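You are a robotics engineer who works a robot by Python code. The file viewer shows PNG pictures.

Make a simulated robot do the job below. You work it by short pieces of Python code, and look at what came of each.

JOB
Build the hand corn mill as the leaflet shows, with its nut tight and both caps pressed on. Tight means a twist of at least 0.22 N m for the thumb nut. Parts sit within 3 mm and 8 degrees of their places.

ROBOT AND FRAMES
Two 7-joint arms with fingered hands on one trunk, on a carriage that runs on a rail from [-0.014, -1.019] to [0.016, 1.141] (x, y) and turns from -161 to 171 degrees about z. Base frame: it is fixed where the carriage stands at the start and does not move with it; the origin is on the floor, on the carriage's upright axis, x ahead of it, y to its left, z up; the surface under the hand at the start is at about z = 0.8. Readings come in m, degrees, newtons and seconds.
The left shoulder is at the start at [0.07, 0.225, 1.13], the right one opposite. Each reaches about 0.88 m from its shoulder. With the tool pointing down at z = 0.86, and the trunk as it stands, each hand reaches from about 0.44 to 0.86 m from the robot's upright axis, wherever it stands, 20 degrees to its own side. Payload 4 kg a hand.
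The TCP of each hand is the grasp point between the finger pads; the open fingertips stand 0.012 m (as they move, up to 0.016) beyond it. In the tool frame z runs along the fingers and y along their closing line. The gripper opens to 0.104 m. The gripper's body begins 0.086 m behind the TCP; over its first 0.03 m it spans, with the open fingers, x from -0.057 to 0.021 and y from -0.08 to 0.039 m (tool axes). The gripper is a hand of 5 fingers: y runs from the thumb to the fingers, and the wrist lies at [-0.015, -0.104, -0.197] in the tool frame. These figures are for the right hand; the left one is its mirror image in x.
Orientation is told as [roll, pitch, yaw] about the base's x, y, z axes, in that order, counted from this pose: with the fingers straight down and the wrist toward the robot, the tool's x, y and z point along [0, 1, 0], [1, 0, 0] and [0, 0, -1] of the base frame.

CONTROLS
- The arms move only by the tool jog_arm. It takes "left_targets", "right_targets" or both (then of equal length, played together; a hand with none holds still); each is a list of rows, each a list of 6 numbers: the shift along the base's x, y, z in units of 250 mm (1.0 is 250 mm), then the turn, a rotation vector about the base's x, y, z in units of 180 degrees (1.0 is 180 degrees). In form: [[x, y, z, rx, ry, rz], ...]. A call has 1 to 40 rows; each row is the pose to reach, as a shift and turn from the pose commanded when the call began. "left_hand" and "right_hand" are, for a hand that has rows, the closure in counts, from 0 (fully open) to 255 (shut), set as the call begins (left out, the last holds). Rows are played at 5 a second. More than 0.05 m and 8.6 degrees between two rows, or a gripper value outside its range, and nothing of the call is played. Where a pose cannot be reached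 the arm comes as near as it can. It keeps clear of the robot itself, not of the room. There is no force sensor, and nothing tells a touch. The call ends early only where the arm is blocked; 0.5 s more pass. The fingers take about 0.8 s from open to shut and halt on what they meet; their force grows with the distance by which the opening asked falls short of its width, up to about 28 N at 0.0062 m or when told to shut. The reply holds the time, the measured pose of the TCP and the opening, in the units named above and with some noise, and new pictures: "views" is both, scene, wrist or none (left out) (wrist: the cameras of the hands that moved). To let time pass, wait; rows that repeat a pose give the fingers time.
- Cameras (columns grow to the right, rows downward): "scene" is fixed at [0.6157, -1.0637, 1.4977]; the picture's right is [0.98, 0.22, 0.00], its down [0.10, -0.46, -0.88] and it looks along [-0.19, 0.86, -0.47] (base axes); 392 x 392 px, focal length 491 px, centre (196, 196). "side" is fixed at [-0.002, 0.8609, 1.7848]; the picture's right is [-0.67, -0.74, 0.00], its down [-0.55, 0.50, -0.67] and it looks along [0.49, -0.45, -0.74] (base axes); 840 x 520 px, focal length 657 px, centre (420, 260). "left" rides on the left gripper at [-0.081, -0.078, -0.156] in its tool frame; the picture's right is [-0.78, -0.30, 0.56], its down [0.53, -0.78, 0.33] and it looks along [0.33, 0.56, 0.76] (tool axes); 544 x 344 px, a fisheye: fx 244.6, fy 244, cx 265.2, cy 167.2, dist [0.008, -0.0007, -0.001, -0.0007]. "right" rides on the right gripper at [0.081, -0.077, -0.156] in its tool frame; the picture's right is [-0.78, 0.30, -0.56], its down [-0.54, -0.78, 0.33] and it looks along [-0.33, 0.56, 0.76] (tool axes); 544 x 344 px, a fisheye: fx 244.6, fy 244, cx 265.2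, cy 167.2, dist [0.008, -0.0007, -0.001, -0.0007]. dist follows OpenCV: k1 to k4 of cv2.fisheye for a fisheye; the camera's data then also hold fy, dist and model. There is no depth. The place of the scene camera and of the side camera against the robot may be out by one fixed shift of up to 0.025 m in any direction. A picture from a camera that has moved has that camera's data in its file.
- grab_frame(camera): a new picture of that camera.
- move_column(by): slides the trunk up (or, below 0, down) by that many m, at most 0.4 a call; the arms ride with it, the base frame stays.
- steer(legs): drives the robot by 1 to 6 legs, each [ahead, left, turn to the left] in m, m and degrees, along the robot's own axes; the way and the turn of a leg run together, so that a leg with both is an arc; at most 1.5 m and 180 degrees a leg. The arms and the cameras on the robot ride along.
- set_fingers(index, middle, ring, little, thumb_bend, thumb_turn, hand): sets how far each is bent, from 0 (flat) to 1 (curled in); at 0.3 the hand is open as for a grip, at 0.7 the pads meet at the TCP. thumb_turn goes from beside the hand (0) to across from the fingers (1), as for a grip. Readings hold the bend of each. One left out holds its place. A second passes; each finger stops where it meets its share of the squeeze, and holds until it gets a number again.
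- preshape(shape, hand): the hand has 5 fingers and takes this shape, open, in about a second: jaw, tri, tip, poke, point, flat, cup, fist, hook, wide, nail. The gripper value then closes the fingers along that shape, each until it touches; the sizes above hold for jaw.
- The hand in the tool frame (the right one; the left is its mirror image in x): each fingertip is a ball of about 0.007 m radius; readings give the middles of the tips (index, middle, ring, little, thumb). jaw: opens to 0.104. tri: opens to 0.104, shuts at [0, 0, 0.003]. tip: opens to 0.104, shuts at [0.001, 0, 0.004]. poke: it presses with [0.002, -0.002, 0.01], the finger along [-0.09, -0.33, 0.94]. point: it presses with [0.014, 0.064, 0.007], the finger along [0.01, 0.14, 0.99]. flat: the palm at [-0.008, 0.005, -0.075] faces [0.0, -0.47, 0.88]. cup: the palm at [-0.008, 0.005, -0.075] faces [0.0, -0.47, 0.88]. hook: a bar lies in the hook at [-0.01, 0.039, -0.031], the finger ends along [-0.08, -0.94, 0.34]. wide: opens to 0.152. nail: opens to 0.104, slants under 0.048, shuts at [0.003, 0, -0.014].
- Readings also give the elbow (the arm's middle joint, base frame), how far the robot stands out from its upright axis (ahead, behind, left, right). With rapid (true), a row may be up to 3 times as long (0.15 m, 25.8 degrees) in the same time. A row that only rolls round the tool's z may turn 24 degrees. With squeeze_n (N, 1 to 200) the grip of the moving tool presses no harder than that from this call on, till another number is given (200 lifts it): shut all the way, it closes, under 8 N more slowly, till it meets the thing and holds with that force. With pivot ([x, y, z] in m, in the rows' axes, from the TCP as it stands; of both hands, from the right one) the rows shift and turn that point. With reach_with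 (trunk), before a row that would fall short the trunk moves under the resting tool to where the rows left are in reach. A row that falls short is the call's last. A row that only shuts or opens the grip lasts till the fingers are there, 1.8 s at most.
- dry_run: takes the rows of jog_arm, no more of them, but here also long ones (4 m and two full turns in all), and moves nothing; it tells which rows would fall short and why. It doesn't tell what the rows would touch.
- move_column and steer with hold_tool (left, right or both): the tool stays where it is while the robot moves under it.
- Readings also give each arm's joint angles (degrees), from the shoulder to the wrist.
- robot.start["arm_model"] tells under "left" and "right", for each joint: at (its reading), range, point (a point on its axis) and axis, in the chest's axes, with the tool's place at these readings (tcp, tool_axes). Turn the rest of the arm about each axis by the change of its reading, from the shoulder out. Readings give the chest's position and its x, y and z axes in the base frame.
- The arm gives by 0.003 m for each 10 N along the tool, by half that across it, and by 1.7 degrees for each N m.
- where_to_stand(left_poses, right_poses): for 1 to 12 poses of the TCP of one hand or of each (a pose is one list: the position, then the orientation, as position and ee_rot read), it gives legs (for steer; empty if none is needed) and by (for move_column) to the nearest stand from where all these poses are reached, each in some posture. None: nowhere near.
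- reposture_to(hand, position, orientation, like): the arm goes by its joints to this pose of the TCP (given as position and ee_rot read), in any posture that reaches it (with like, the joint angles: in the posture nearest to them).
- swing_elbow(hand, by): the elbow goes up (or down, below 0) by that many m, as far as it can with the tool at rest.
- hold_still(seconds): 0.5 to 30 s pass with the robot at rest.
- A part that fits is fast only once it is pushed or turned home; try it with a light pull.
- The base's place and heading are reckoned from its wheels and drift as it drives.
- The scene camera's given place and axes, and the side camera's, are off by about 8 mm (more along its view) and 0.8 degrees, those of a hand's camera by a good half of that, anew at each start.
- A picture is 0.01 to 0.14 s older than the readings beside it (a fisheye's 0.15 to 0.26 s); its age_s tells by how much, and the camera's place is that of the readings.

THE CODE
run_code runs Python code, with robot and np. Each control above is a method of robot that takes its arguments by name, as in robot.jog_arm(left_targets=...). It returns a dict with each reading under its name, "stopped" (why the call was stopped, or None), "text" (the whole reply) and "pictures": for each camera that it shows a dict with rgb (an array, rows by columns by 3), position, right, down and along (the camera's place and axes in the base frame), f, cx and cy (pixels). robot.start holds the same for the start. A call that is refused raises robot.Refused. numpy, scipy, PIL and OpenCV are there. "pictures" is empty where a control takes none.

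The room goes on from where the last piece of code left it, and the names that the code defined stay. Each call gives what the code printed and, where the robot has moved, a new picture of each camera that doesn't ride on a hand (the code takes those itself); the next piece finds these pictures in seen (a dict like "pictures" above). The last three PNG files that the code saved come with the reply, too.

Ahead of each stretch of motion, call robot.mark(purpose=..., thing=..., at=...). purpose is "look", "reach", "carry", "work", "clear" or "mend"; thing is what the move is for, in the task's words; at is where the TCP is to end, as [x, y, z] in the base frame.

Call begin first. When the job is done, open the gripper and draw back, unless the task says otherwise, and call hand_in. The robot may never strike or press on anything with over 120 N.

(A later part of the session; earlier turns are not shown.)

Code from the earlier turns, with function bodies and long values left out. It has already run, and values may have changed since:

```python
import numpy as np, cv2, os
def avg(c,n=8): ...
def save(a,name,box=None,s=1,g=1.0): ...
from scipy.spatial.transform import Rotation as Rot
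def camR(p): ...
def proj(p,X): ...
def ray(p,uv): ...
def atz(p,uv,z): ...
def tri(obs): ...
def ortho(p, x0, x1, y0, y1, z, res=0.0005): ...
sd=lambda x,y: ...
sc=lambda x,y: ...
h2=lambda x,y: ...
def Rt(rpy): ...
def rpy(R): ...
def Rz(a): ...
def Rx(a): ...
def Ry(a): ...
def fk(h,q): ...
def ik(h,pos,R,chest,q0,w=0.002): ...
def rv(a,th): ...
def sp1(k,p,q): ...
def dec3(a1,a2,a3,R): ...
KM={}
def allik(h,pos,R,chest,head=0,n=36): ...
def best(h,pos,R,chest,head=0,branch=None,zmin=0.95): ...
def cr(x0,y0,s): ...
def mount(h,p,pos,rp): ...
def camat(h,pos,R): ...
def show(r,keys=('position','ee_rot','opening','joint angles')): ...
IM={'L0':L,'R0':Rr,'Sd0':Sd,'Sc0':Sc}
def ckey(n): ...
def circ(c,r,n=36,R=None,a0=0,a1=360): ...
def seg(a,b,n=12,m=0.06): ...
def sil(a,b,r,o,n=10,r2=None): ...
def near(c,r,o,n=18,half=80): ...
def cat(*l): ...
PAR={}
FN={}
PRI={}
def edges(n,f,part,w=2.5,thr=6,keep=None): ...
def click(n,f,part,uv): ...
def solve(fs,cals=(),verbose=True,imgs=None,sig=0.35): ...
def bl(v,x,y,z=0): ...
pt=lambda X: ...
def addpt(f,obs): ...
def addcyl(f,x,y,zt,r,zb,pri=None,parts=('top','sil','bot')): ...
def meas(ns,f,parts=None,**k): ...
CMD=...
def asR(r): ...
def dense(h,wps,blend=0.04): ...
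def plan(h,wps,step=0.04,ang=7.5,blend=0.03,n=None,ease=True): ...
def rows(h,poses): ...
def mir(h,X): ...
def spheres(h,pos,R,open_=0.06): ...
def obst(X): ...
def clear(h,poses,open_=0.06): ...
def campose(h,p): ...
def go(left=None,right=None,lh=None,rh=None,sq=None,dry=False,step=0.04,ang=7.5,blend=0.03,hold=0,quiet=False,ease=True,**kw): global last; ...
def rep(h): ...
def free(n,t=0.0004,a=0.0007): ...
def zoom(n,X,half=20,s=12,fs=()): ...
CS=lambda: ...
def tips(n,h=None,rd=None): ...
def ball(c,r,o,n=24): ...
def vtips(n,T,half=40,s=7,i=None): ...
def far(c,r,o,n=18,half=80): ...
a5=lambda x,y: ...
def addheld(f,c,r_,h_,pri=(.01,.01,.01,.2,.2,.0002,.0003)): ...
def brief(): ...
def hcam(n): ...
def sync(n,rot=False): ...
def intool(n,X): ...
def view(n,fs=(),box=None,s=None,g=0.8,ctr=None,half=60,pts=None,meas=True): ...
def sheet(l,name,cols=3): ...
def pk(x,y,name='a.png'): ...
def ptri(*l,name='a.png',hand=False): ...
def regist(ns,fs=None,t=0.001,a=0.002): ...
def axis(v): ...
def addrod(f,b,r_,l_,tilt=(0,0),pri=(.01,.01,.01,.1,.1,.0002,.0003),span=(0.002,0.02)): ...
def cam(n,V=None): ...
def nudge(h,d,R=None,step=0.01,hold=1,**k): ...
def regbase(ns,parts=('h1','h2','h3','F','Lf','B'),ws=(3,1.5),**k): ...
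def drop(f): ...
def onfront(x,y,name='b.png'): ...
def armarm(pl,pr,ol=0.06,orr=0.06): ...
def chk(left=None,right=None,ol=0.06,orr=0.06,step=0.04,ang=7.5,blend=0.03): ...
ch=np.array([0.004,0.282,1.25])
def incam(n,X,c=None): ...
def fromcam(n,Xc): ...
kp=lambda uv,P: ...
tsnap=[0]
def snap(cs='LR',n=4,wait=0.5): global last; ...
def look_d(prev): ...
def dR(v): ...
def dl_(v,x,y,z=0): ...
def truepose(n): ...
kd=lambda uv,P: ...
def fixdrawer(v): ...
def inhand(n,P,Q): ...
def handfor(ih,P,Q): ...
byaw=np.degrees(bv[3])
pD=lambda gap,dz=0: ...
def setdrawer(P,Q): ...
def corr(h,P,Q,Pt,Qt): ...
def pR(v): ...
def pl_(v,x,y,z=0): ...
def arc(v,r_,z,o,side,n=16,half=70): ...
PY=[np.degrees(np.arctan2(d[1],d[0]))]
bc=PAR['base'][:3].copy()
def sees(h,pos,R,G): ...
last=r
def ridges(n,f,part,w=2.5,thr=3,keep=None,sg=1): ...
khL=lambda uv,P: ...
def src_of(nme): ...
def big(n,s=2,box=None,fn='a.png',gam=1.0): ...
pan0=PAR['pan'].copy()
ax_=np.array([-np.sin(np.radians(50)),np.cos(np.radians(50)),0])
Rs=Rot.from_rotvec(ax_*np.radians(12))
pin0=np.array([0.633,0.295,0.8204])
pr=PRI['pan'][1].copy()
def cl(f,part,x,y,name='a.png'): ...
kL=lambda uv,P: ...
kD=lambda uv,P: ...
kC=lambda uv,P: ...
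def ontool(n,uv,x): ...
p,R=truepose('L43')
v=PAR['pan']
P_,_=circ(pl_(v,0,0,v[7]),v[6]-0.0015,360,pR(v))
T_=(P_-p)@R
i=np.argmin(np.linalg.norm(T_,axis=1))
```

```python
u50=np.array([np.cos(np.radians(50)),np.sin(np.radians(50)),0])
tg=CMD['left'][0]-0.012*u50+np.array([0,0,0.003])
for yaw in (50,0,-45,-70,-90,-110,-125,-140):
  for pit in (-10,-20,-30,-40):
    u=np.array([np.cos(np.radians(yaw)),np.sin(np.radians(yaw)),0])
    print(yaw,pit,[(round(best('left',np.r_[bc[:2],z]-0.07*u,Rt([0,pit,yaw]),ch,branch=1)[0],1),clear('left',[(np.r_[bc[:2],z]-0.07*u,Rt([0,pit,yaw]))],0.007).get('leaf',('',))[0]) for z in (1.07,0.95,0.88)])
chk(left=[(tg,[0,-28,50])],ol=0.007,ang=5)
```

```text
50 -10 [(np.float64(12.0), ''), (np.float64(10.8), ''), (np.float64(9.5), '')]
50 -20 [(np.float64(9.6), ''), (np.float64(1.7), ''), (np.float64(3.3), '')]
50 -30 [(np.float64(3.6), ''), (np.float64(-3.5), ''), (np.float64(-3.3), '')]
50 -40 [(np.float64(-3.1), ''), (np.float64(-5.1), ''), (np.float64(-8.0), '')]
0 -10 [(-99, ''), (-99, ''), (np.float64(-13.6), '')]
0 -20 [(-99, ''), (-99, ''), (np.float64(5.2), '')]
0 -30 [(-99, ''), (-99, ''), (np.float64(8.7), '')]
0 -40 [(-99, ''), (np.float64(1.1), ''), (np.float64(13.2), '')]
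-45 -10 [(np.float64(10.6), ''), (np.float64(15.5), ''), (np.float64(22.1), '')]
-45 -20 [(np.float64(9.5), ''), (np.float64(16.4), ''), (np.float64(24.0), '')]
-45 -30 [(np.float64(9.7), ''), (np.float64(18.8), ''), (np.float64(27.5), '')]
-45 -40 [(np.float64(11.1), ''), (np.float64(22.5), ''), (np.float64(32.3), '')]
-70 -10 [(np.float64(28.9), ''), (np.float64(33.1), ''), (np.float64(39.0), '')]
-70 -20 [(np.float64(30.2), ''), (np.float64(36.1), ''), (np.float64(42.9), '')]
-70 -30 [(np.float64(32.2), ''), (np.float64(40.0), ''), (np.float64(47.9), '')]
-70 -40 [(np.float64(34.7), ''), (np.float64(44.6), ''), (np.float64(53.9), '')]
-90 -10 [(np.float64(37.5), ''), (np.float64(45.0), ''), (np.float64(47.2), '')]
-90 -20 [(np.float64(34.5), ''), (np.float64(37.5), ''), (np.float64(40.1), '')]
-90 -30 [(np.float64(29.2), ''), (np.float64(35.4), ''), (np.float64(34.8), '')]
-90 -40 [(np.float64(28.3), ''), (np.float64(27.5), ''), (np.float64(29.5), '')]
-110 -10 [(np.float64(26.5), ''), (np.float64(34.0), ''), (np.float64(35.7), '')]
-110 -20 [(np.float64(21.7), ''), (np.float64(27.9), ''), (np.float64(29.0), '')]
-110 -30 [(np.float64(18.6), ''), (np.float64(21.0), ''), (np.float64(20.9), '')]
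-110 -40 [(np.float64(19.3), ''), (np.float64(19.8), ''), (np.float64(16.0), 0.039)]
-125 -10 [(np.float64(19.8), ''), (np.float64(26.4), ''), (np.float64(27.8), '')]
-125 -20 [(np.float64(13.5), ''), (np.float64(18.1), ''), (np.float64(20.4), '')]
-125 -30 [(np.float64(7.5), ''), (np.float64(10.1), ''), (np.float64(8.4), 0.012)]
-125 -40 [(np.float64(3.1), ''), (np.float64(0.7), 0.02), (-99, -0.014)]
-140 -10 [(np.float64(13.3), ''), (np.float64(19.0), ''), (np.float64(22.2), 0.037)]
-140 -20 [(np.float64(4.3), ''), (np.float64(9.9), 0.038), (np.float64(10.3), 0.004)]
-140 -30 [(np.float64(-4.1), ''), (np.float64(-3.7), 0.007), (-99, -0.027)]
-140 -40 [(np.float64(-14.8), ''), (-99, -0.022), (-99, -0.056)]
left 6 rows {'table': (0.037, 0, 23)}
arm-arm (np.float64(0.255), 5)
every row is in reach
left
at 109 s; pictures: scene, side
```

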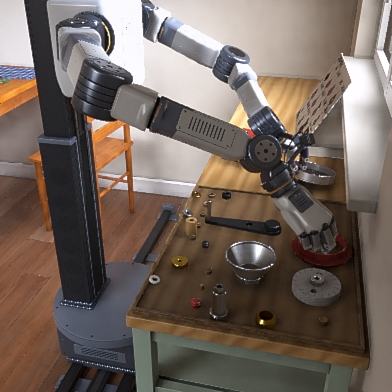

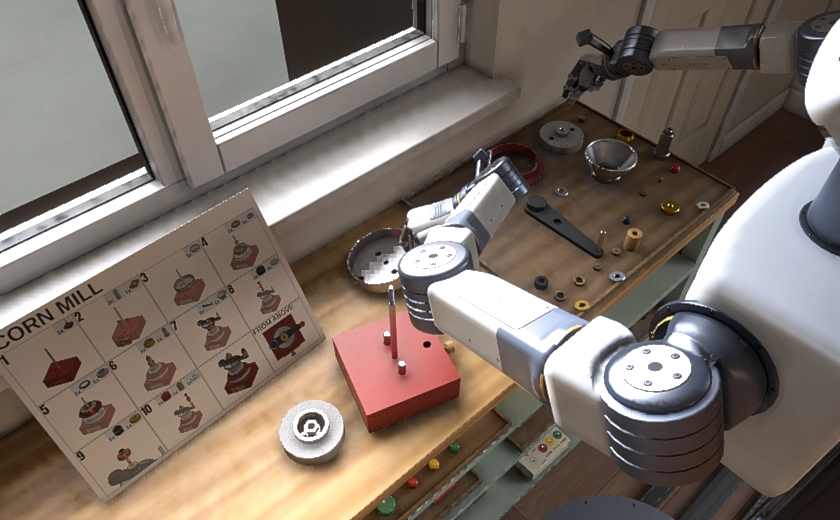

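```python
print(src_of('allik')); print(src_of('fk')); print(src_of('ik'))
print(robot.dry_run(left_targets=rows('left',plan('left',[(tg,[0,-28,50])],ang=5)))['text'])
for s in allik('left',tg,Rt([0,-28,50]),ch,0):
    if s[1][4]>0 and s[0]>-5: print(np.round(s[0],1),np.round(s[1]),s[2])
```

```text
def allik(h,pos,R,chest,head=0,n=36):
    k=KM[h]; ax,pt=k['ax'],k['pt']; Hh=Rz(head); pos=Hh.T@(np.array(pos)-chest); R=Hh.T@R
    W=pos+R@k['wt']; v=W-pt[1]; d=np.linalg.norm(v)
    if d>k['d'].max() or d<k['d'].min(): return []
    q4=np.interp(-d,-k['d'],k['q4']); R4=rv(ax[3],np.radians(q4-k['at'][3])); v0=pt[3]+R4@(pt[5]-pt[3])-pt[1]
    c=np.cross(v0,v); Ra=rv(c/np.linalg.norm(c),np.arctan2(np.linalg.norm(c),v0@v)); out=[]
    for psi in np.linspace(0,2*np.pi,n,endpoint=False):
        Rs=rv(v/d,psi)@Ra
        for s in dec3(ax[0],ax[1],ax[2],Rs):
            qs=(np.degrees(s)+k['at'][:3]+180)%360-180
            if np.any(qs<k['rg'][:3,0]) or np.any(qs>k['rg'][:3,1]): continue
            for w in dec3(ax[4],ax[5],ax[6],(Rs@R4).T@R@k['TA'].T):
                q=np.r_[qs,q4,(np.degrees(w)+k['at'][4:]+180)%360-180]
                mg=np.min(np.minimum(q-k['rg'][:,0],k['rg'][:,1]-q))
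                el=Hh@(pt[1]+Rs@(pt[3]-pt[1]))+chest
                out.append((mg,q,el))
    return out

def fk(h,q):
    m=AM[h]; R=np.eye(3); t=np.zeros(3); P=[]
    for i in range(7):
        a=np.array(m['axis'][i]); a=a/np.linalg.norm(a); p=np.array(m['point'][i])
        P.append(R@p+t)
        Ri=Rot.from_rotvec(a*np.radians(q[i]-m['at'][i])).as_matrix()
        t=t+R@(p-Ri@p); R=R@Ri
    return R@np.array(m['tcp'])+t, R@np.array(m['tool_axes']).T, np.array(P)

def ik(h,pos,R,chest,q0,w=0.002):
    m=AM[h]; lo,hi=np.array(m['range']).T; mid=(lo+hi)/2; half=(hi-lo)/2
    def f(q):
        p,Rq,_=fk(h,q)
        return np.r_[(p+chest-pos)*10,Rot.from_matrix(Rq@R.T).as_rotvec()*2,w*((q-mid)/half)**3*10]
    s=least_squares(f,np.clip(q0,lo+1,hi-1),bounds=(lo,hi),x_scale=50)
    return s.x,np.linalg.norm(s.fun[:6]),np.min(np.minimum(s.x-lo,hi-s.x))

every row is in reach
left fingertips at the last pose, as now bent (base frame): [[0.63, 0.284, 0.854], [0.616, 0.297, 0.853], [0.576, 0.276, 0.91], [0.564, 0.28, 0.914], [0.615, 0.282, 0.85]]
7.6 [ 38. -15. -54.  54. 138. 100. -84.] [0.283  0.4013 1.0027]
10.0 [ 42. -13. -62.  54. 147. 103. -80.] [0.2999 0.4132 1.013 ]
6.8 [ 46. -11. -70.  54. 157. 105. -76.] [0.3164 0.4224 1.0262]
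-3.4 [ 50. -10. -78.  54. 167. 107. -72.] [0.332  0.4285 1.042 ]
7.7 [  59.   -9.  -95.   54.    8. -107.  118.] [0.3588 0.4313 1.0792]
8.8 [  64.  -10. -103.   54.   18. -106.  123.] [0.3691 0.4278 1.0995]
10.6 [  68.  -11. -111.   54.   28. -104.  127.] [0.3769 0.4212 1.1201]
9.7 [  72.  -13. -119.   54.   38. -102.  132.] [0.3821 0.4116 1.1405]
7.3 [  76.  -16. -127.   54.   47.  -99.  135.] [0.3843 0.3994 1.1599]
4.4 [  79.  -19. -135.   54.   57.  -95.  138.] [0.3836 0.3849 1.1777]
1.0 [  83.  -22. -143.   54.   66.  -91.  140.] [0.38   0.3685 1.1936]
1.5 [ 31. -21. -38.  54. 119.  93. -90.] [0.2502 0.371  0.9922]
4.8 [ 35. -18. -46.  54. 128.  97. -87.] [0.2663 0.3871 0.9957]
at 109 s; pictures: scene, side
```

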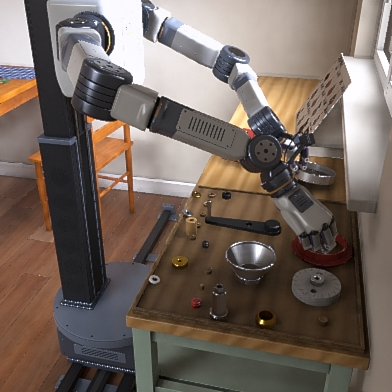

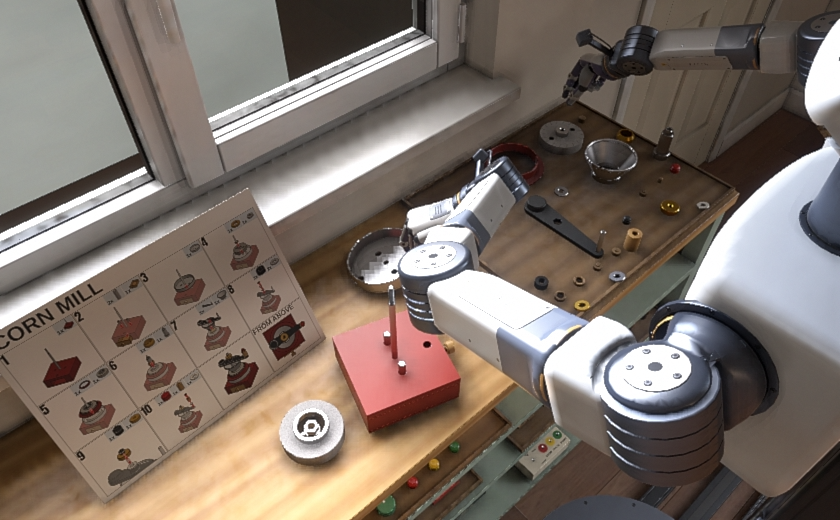

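```python
robot.mark(purpose='carry',thing='pan',at=[float(x) for x in tg])
go(left=[(tg,[0,-28,50])],ang=5,hold=1)
ns=snap('LDC')
print(last['left_fingertips'],last['left_bend'])
def panfit(ns,keeps,ws=(4,2,1.5),quiet=True):
    drop('pan'); PRI['pan']=(PAR['pan'].copy(),PRI['pan'][1]); cal=[n for n in ns if n[0] in 'LR']
    for n in cal: free(n,0.0015,0.003)
    for w in ws:
        for n,k in zip(ns,keeps): ridges(n,'pan','rim',w=w,keep=k)
        solve(['pan'],cals=cal,verbose=(w==ws[-1]))
    v=PAR['pan']; print('rot',np.degrees(v[3:6]),'lowest', circ(pl_(v,0,0,-0.003),0.071,72,pR(v))[0][:,2].min())
ihP=inhand('L43',PAR['pan'][:3],pR(PAR['pan']))
def setpan(n,ih=None):
    ih=ih or ihP; p,R=truepose(n); PAR['pan'][:3]=p+R@ih[0]; PAR['pan'][3:6]=Rot.from_matrix(R@ih[1]@Rz(PY[0]).T).as_rotvec()
setpan(ns[0]); drop('pan'); v=PAR['pan']
sheet([view(ns[0],['pan'],ctr=v[:3],half=85,s=5),view(ns[1],['pan'],ctr=v[:3],half=42,s=10),view(ns[2],['pan'],ctr=v[:3],half=30,s=14)],'a.png',2)
```

```text
t 111.3 left pos [0.6167, 0.2861, 0.855] err mm [ 0.3 -0.2  0.1] rot [-0.3, -28.1, 50.1] open 0.0 q [61.4, -9.6, -97.2, 55.0, 11.3, -107.7, 119.5]
L44 tcp from cam [0.6174 0.2855 0.8529] [ -0.29 -28.09  49.99] minus cmd mm [ 1.  -0.8 -1.9]
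[[-0.0076, 0.0066, 0.0026], [0.0086, 0.0057, 0.0053], [0.0245, -0.004, -0.0651], [0.0372, -0.0061, -0.07], [-0.0001, -0.0052, 0.0015]] [0.7, 0.7, 1.0, 1.0, 0.7, 1.0]
at 112 s; pictures: scene, side, a.png
```

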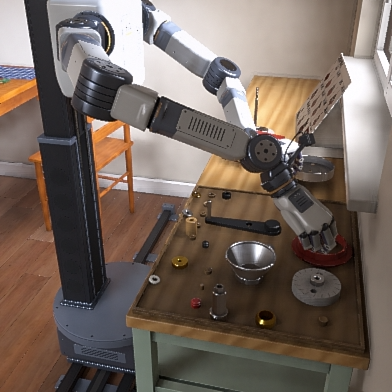

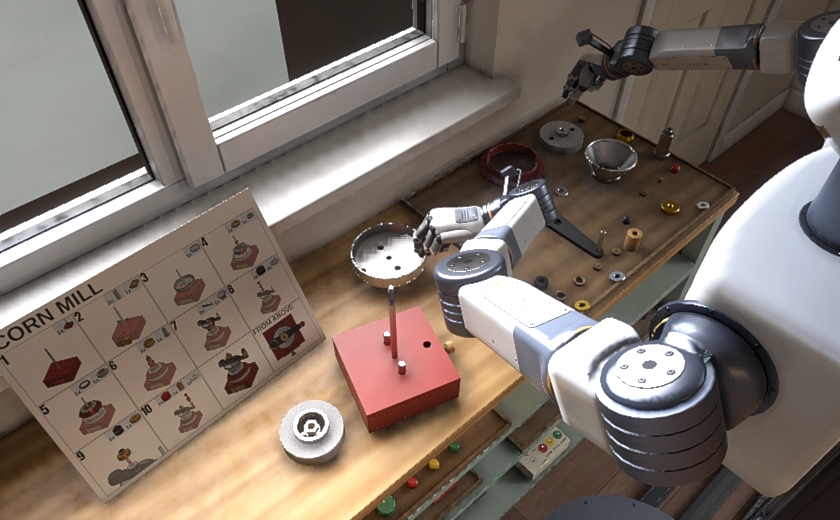

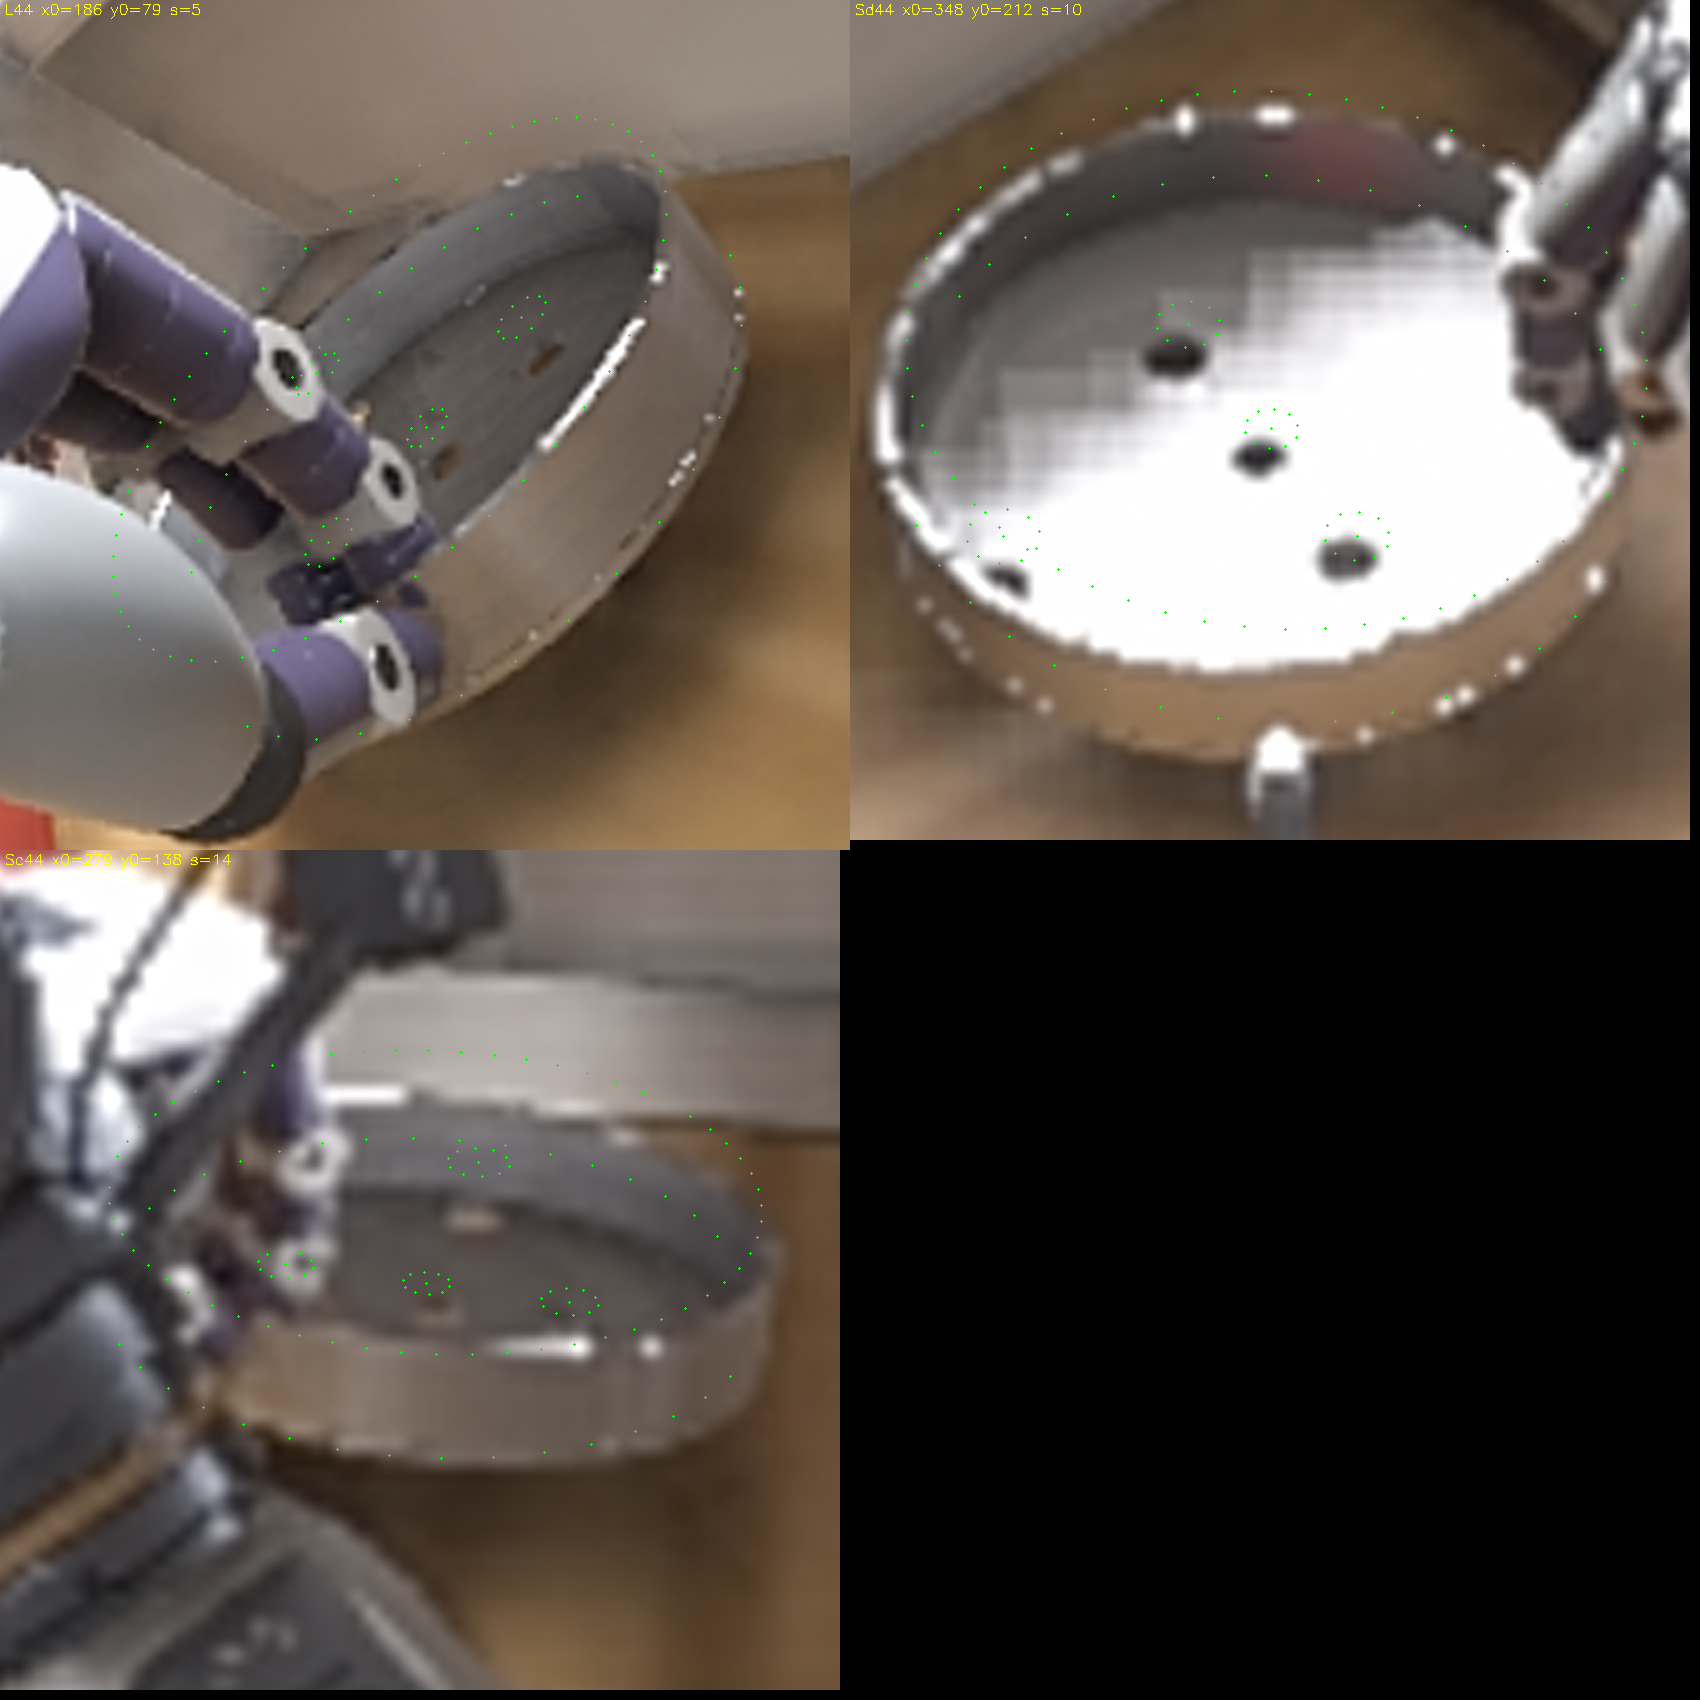

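```python
drop('pan'); PRI['pan']=(PAR['pan'].copy(),PRI['pan'][1])
cl('pan','h2c',1175,360); cl('pan','cc',1258,457); cl('pan','h1c',1346,558); cl('pan','h2c',543,360); cl('pan','cc',446,459); cl('pan','h3c',475,1219)
free('L44',0.0015,0.003)
solve(['pan'],cals=('L44',))
kL=lambda uv,P: uv[0]>252 and not (uv[0]<280 and uv[1]>140)
kD=lambda uv,P: uv[0]<410 and uv[1]<263
kC=lambda uv,P: uv[0]>305
for w in (3,1.5):
    for n,k in zip(ns,(kL,kD,kC)): ridges(n,'pan','rim',w=w,keep=k)
    solve(['pan'],cals=('L44',))
v=PAR['pan']; print('rot',np.degrees(v[3:6]),'lowest', circ(pl_(v,0,0,-0.003),0.071,72,pR(v))[0][:,2].min())
ihP=inhand('L44',v[:3],pR(v)); print(ihP)
p,R=truepose('L44');P_,_=circ(pl_(v,0,0,v[7]),v[6]-0.0015,360,pR(v)); T_=(P_-p)@R; i=np.argmin(np.linalg.norm(T_,axis=1)); print('rim in tool',T_[i])
sheet([view(ns[0],['pan'],ctr=v[:3],half=85,s=5),view(ns[1],['pan'],ctr=v[:3],half=42,s=10),view(ns[2],['pan'],ctr=v[:3],half=30,s=14),view('L44',[],box=(235,150,305,220),s=12)],'a.png',2)
```

```text
calL44 [ 0.0016 -0.0004  0.0014  0.001  -0.0015 -0.0016] +- [1.0083 1.3747 1.2034 2.8637 2.902  2.7961]
pan [ 0.6656  0.3382  0.8369 -0.0365  0.0372 -0.0344  0.0709  0.0217  0.003   0.031   0.0582  0.005   0.0061  0.0029] +- [ 0.7816  0.6941  1.12   29.713  16.6167 12.9027  0.05    0.05    0.05    0.0497  0.05    0.05    0.05    0.05  ]
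{'Sd44': (6, 0.11), 'L44': (4, 0.1), 'Sc44': (2, 0.02)}
calL44 [ 0.0021 -0.0017  0.0015  0.0019 -0.0007 -0.0021] +- [0.8493 0.8993 0.7685 2.5552 2.7828 2.7346]
pan [ 0.6662  0.3375  0.8368 -0.0313  0.01   -0.0329  0.0709  0.0217  0.003   0.031   0.0582  0.005   0.0061  0.0029] +- [ 0.26    0.2451  0.3478  3.2795  4.6953 12.2171  0.0492  0.0496  0.0498  0.0497  0.05    0.05    0.05    0.05  ]
{'Sd44': (30, 0.16), 'L44': (29, 0.17), 'Sc44': (33, 0.41)}
calL44 [ 0.0022 -0.0016  0.0014  0.0014 -0.0008 -0.0022] +- [0.8508 0.889  0.7659 2.5544 2.7797 2.7343]
pan [ 0.6664  0.3374  0.8365 -0.0327  0.0067 -0.031   0.0709  0.0217  0.003   0.031   0.0582  0.005   0.0061  0.0029] +- [ 0.2561  0.237   0.3437  3.2945  4.5955 12.2333  0.0491  0.0496  0.0498  0.0497  0.05    0.05    0.05    0.05  ]
{'Sd44': (31, 0.16), 'L44': (28, 0.16), 'Sc44': (29, 0.28)}
rot [-1.8745  0.3858 -1.7782] lowest 0.8311068454817309
(array([-0.0008,  0.0538,  0.0493]), array([[ 0.8539, -0.5203,  0.0113],
       [-0.456 , -0.7375,  0.4982],
       [-0.2509, -0.4306, -0.867 ]]))
rim in tool [ 0.0003  0.0044 -0.004 ]
at 112 s; pictures: a.png
```

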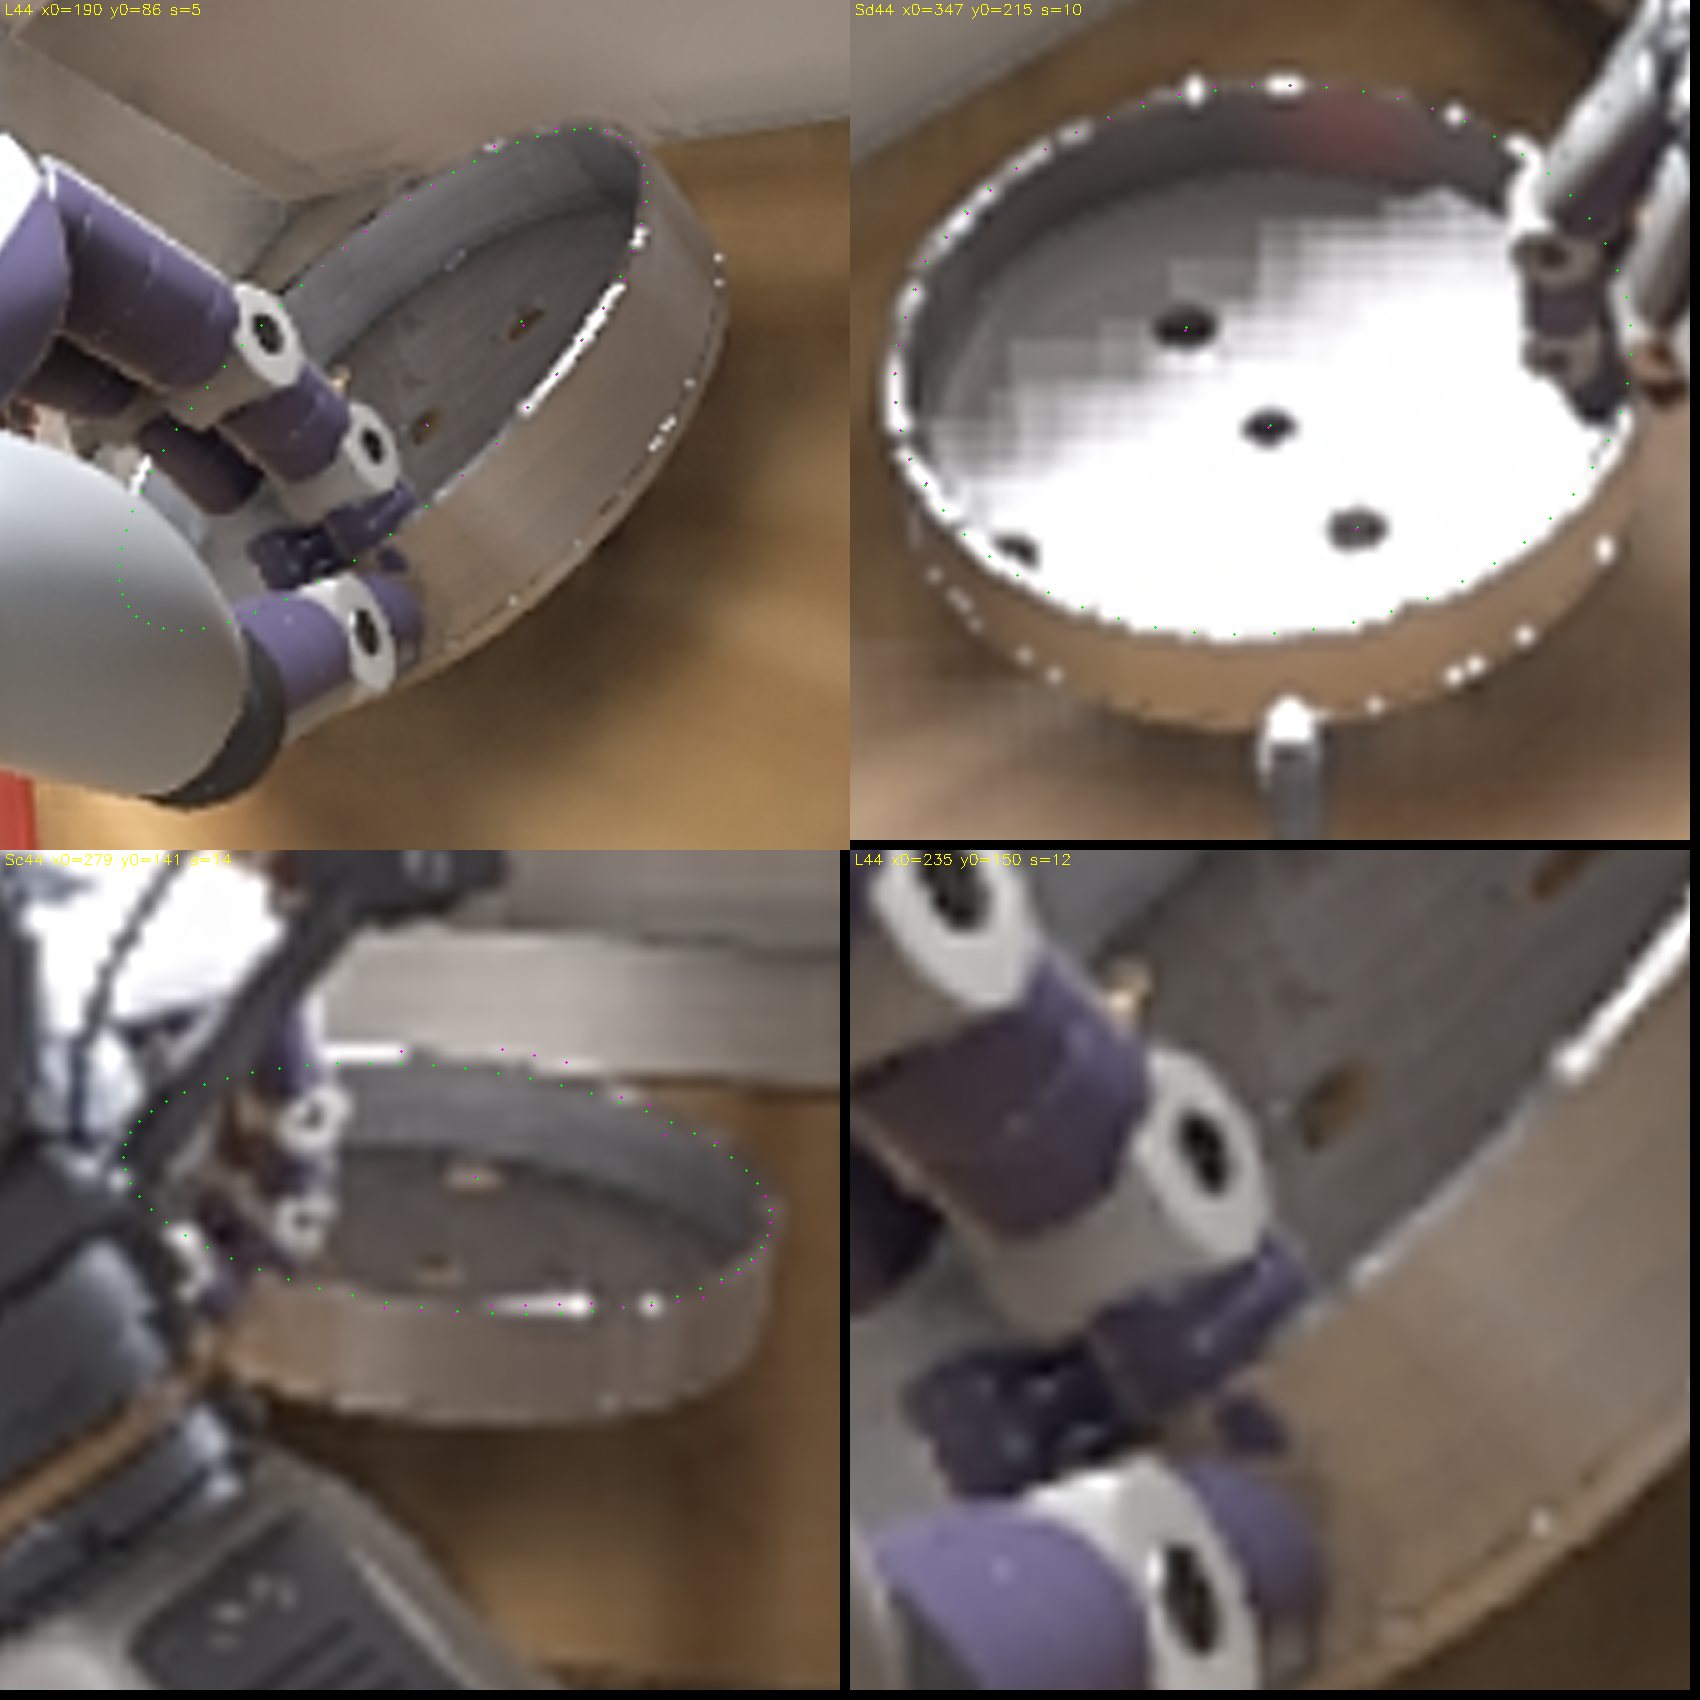

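```python
last=robot.hold_still(seconds=1.5); tsnap[0]=last['time']
ns=snap('LD')
def shift(n1,n2,box):
    a=IM[n1]['rgb'].mean(2).astype(np.float32); b=IM[n2]['rgb'].mean(2).astype(np.float32)
    T=a[box[1]:box[3],box[0]:box[2]]; M=np.array([[1,0,box[0]],[0,1,box[1]]],np.float32)
    try:
        cc_,M=cv2.findTransformECC(T,b,M,cv2.MOTION_TRANSLATION,(3,100,1e-6),None,1); return np.round(M[:,2]-box[:2],2),round(cc_,3)
    except Exception as e: return None
print(shift('L44',ns[0],(285,140,305,160)),shift('L44',ns[0],(295,105,330,135)),shift('L44',ns[0],(232,140,256,166)),shift('Sd44',ns[1],(345,235,375,275)))
print(last['left_fingertips'])
```

```text
L45 tcp from cam [0.6174 0.2854 0.853 ] [ -0.29 -28.09  49.99] minus cmd mm [ 1.  -0.9 -1.8]
(array([0.04, 0.05]), 0.986) (array([ 0.01, -0.07]), 0.996) (array([-0.04, -0.  ]), 0.998) (array([ 0.03, -0.14]), 0.992)
[[-0.0076, 0.0066, 0.0026], [0.0086, 0.0057, 0.0053], [0.0245, -0.004, -0.0651], [0.0372, -0.0061, -0.07], [0.0007, -0.0059, 0.0019]]
at 113 s; pictures: scene, side
```

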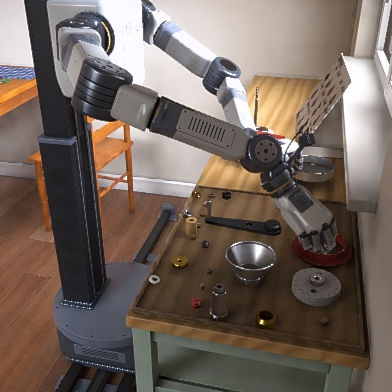

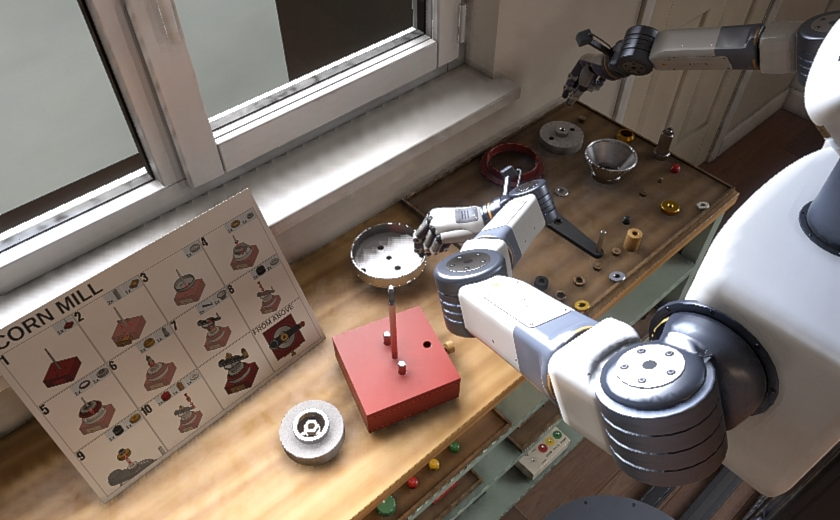

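```python
ch=np.array(last['chest position']); print(ch, KM['left']['rg'], KM['left']['d'].min(),KM['left']['d'].max())
def U(a): return np.array([np.cos(np.radians(a)),np.sin(np.radians(a)),0])
def heldclear(poses,ih,r,z0,z1,skip=()):
    out={}
    for i,(p,R) in enumerate(poses):
        c=p+R@ih[0]; Q=R@ih[1]; X=np.vstack([circ(c+Q[:,2]*z,r,24,Q)[0] for z in(z0,z1)])
        for k,v in obst(X).items():
            if k in skip: continue
            m=v.min()
            if k not in out or m<out[k][0]: out[k]=(round(float(m),3),i)
    return {k:v for k,v in out.items() if v[0]<0.05}
def margins(h,poses,every=2):
    o=[]
    for p,R in poses[::every]+[poses[-1]]:
        m,q,e=best(h,p,R,ch,branch=1 if h=='left' else -1); o.append(int(m))
    return o
# pan pose -> hand pose
vP=PAR['pan']; Q0=pR(vP); yaw0=np.degrees(np.arctan2(Q0[1,0],Q0[0,0])); print('pan yaw',yaw0,'byaw',byaw)
def panhand(c,handyaw): return handfor(ihP,c,Rz(yaw0+handyaw-50))
offs=CMD['left'][0]-truepose('L44')[0]; print('cmd-true',offs)
wps=[panhand([0.635,0.31,0.87],45),panhand([0.63,0.30,0.96],40),panhand([0.64,0.30,1.05],20),panhand([0.64,0.33,1.085],-30),panhand([0.57,0.43,1.085],-70),panhand([bc[0],bc[1],1.068],-90)]
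pl=plan('left',wps,step=0.03,ang=5)
print(len(pl),margins('left',pl),heldclear(pl,ihP,0.071,-0.003,0.022),clear('left',pl,0.007))
print([ (np.round(w[0],3),np.round(rpy(w[1]),1)) for w in wps])
chk(left=wps,ol=0.007,step=0.03,ang=5)
```

```text
[0.0044 0.2829 1.2421] [[ -66.  170.]
 [ -23.  147.]
 [-147.  147.]
 [   2.  144.]
 [-164.  164.]
 [-115.  115.]
 [-172.  172.]] 0.2427772673481812 0.6605001295657136
pan yaw 171.0847019819367 byaw -18.001595730746725
cmd-true [-0.0036  0.0024  0.0003]
32 [9, 8, 9, 13, 20, 23, 23, 20, 19, 20, 23, 28, 35, 43, 39, 31, 28] {'table': (0.038, 0), 'rod': (0.027, 28), 'sill': (0.026, 5), 'wall': (0.049, 0)} {}
[(array([0.584, 0.26 , 0.886]), array([  0.7, -29.9,  44.4])), (array([0.575, 0.255, 0.976]), array([  0.7, -29.9,  39.4])), (array([0.573, 0.277, 1.066]), array([  0.7, -29.9,  19.4])), (array([0.579, 0.366, 1.101]), array([  0.7, -29.9, -30.6])), (array([0.547, 0.497, 1.101]), array([  0.7, -29.9, -70.6])), (array([0.475, 0.56 , 1.084]), array([  0.7, -29.9, -90.6]))]
left 32 rows {}
arm-arm (np.float64(0.215), 4)
every row is in reach
left
at 113 s; pictures: scene, side
```

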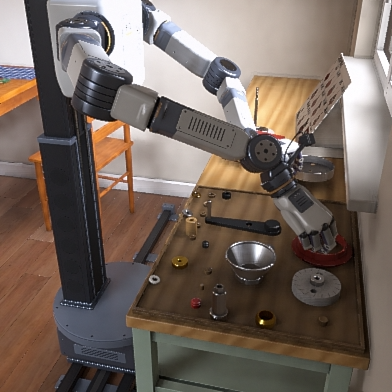

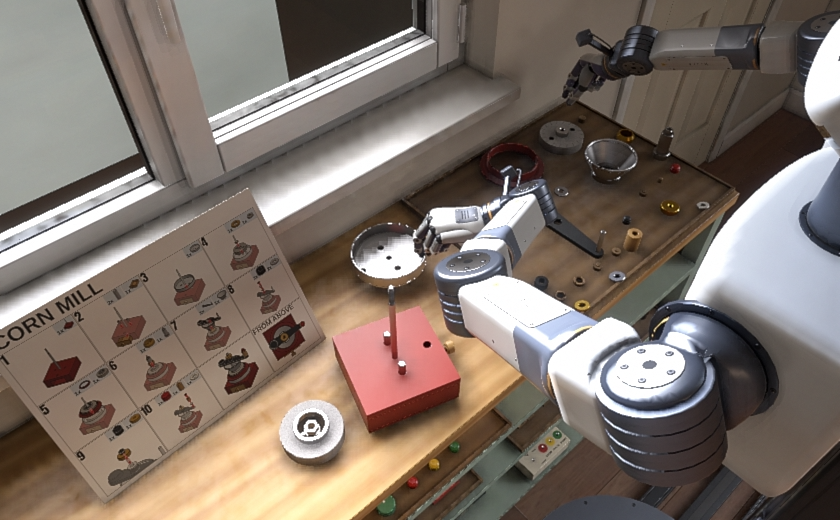

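```python
robot.mark(purpose='carry',thing='pan',at=[float(x) for x in wps[-1][0]])
go(left=wps,step=0.03,ang=5)
ns=snap('LDC')
print(last['left_fingertips'])
setpan(ns[0]); drop('pan'); v=PAR['pan']
sheet([view(ns[0],['pan','base'],s=2),view(ns[1],['pan','base'],ctr=v[:3]-[0,0,0.05],half=85,s=5),view(ns[2],['pan','base'],ctr=v[:3],half=34,s=12)],'a.png',2)
```

```text
t 120.2 left pos [0.4762, 0.5591, 1.084] err mm [ 1.1 -0.5  0. ] rot [0.8, -29.8, -91.0] open 0.0 q [115.3, 71.1, -128.6, 93.0, -12.1, 68.2, 81.9]
L46 tcp from cam [0.4757 0.5603 1.0847] [  0.75 -29.69 -91.04] minus cmd mm [0.6 0.7 0.7]
[[-0.0076, 0.0066, 0.0026], [0.0084, 0.0043, 0.0039], [0.0245, -0.004, -0.0651], [0.0372, -0.0061, -0.07], [0.0007, -0.0059, 0.0019]]
at 121 s; pictures: scene, side, a.png
```

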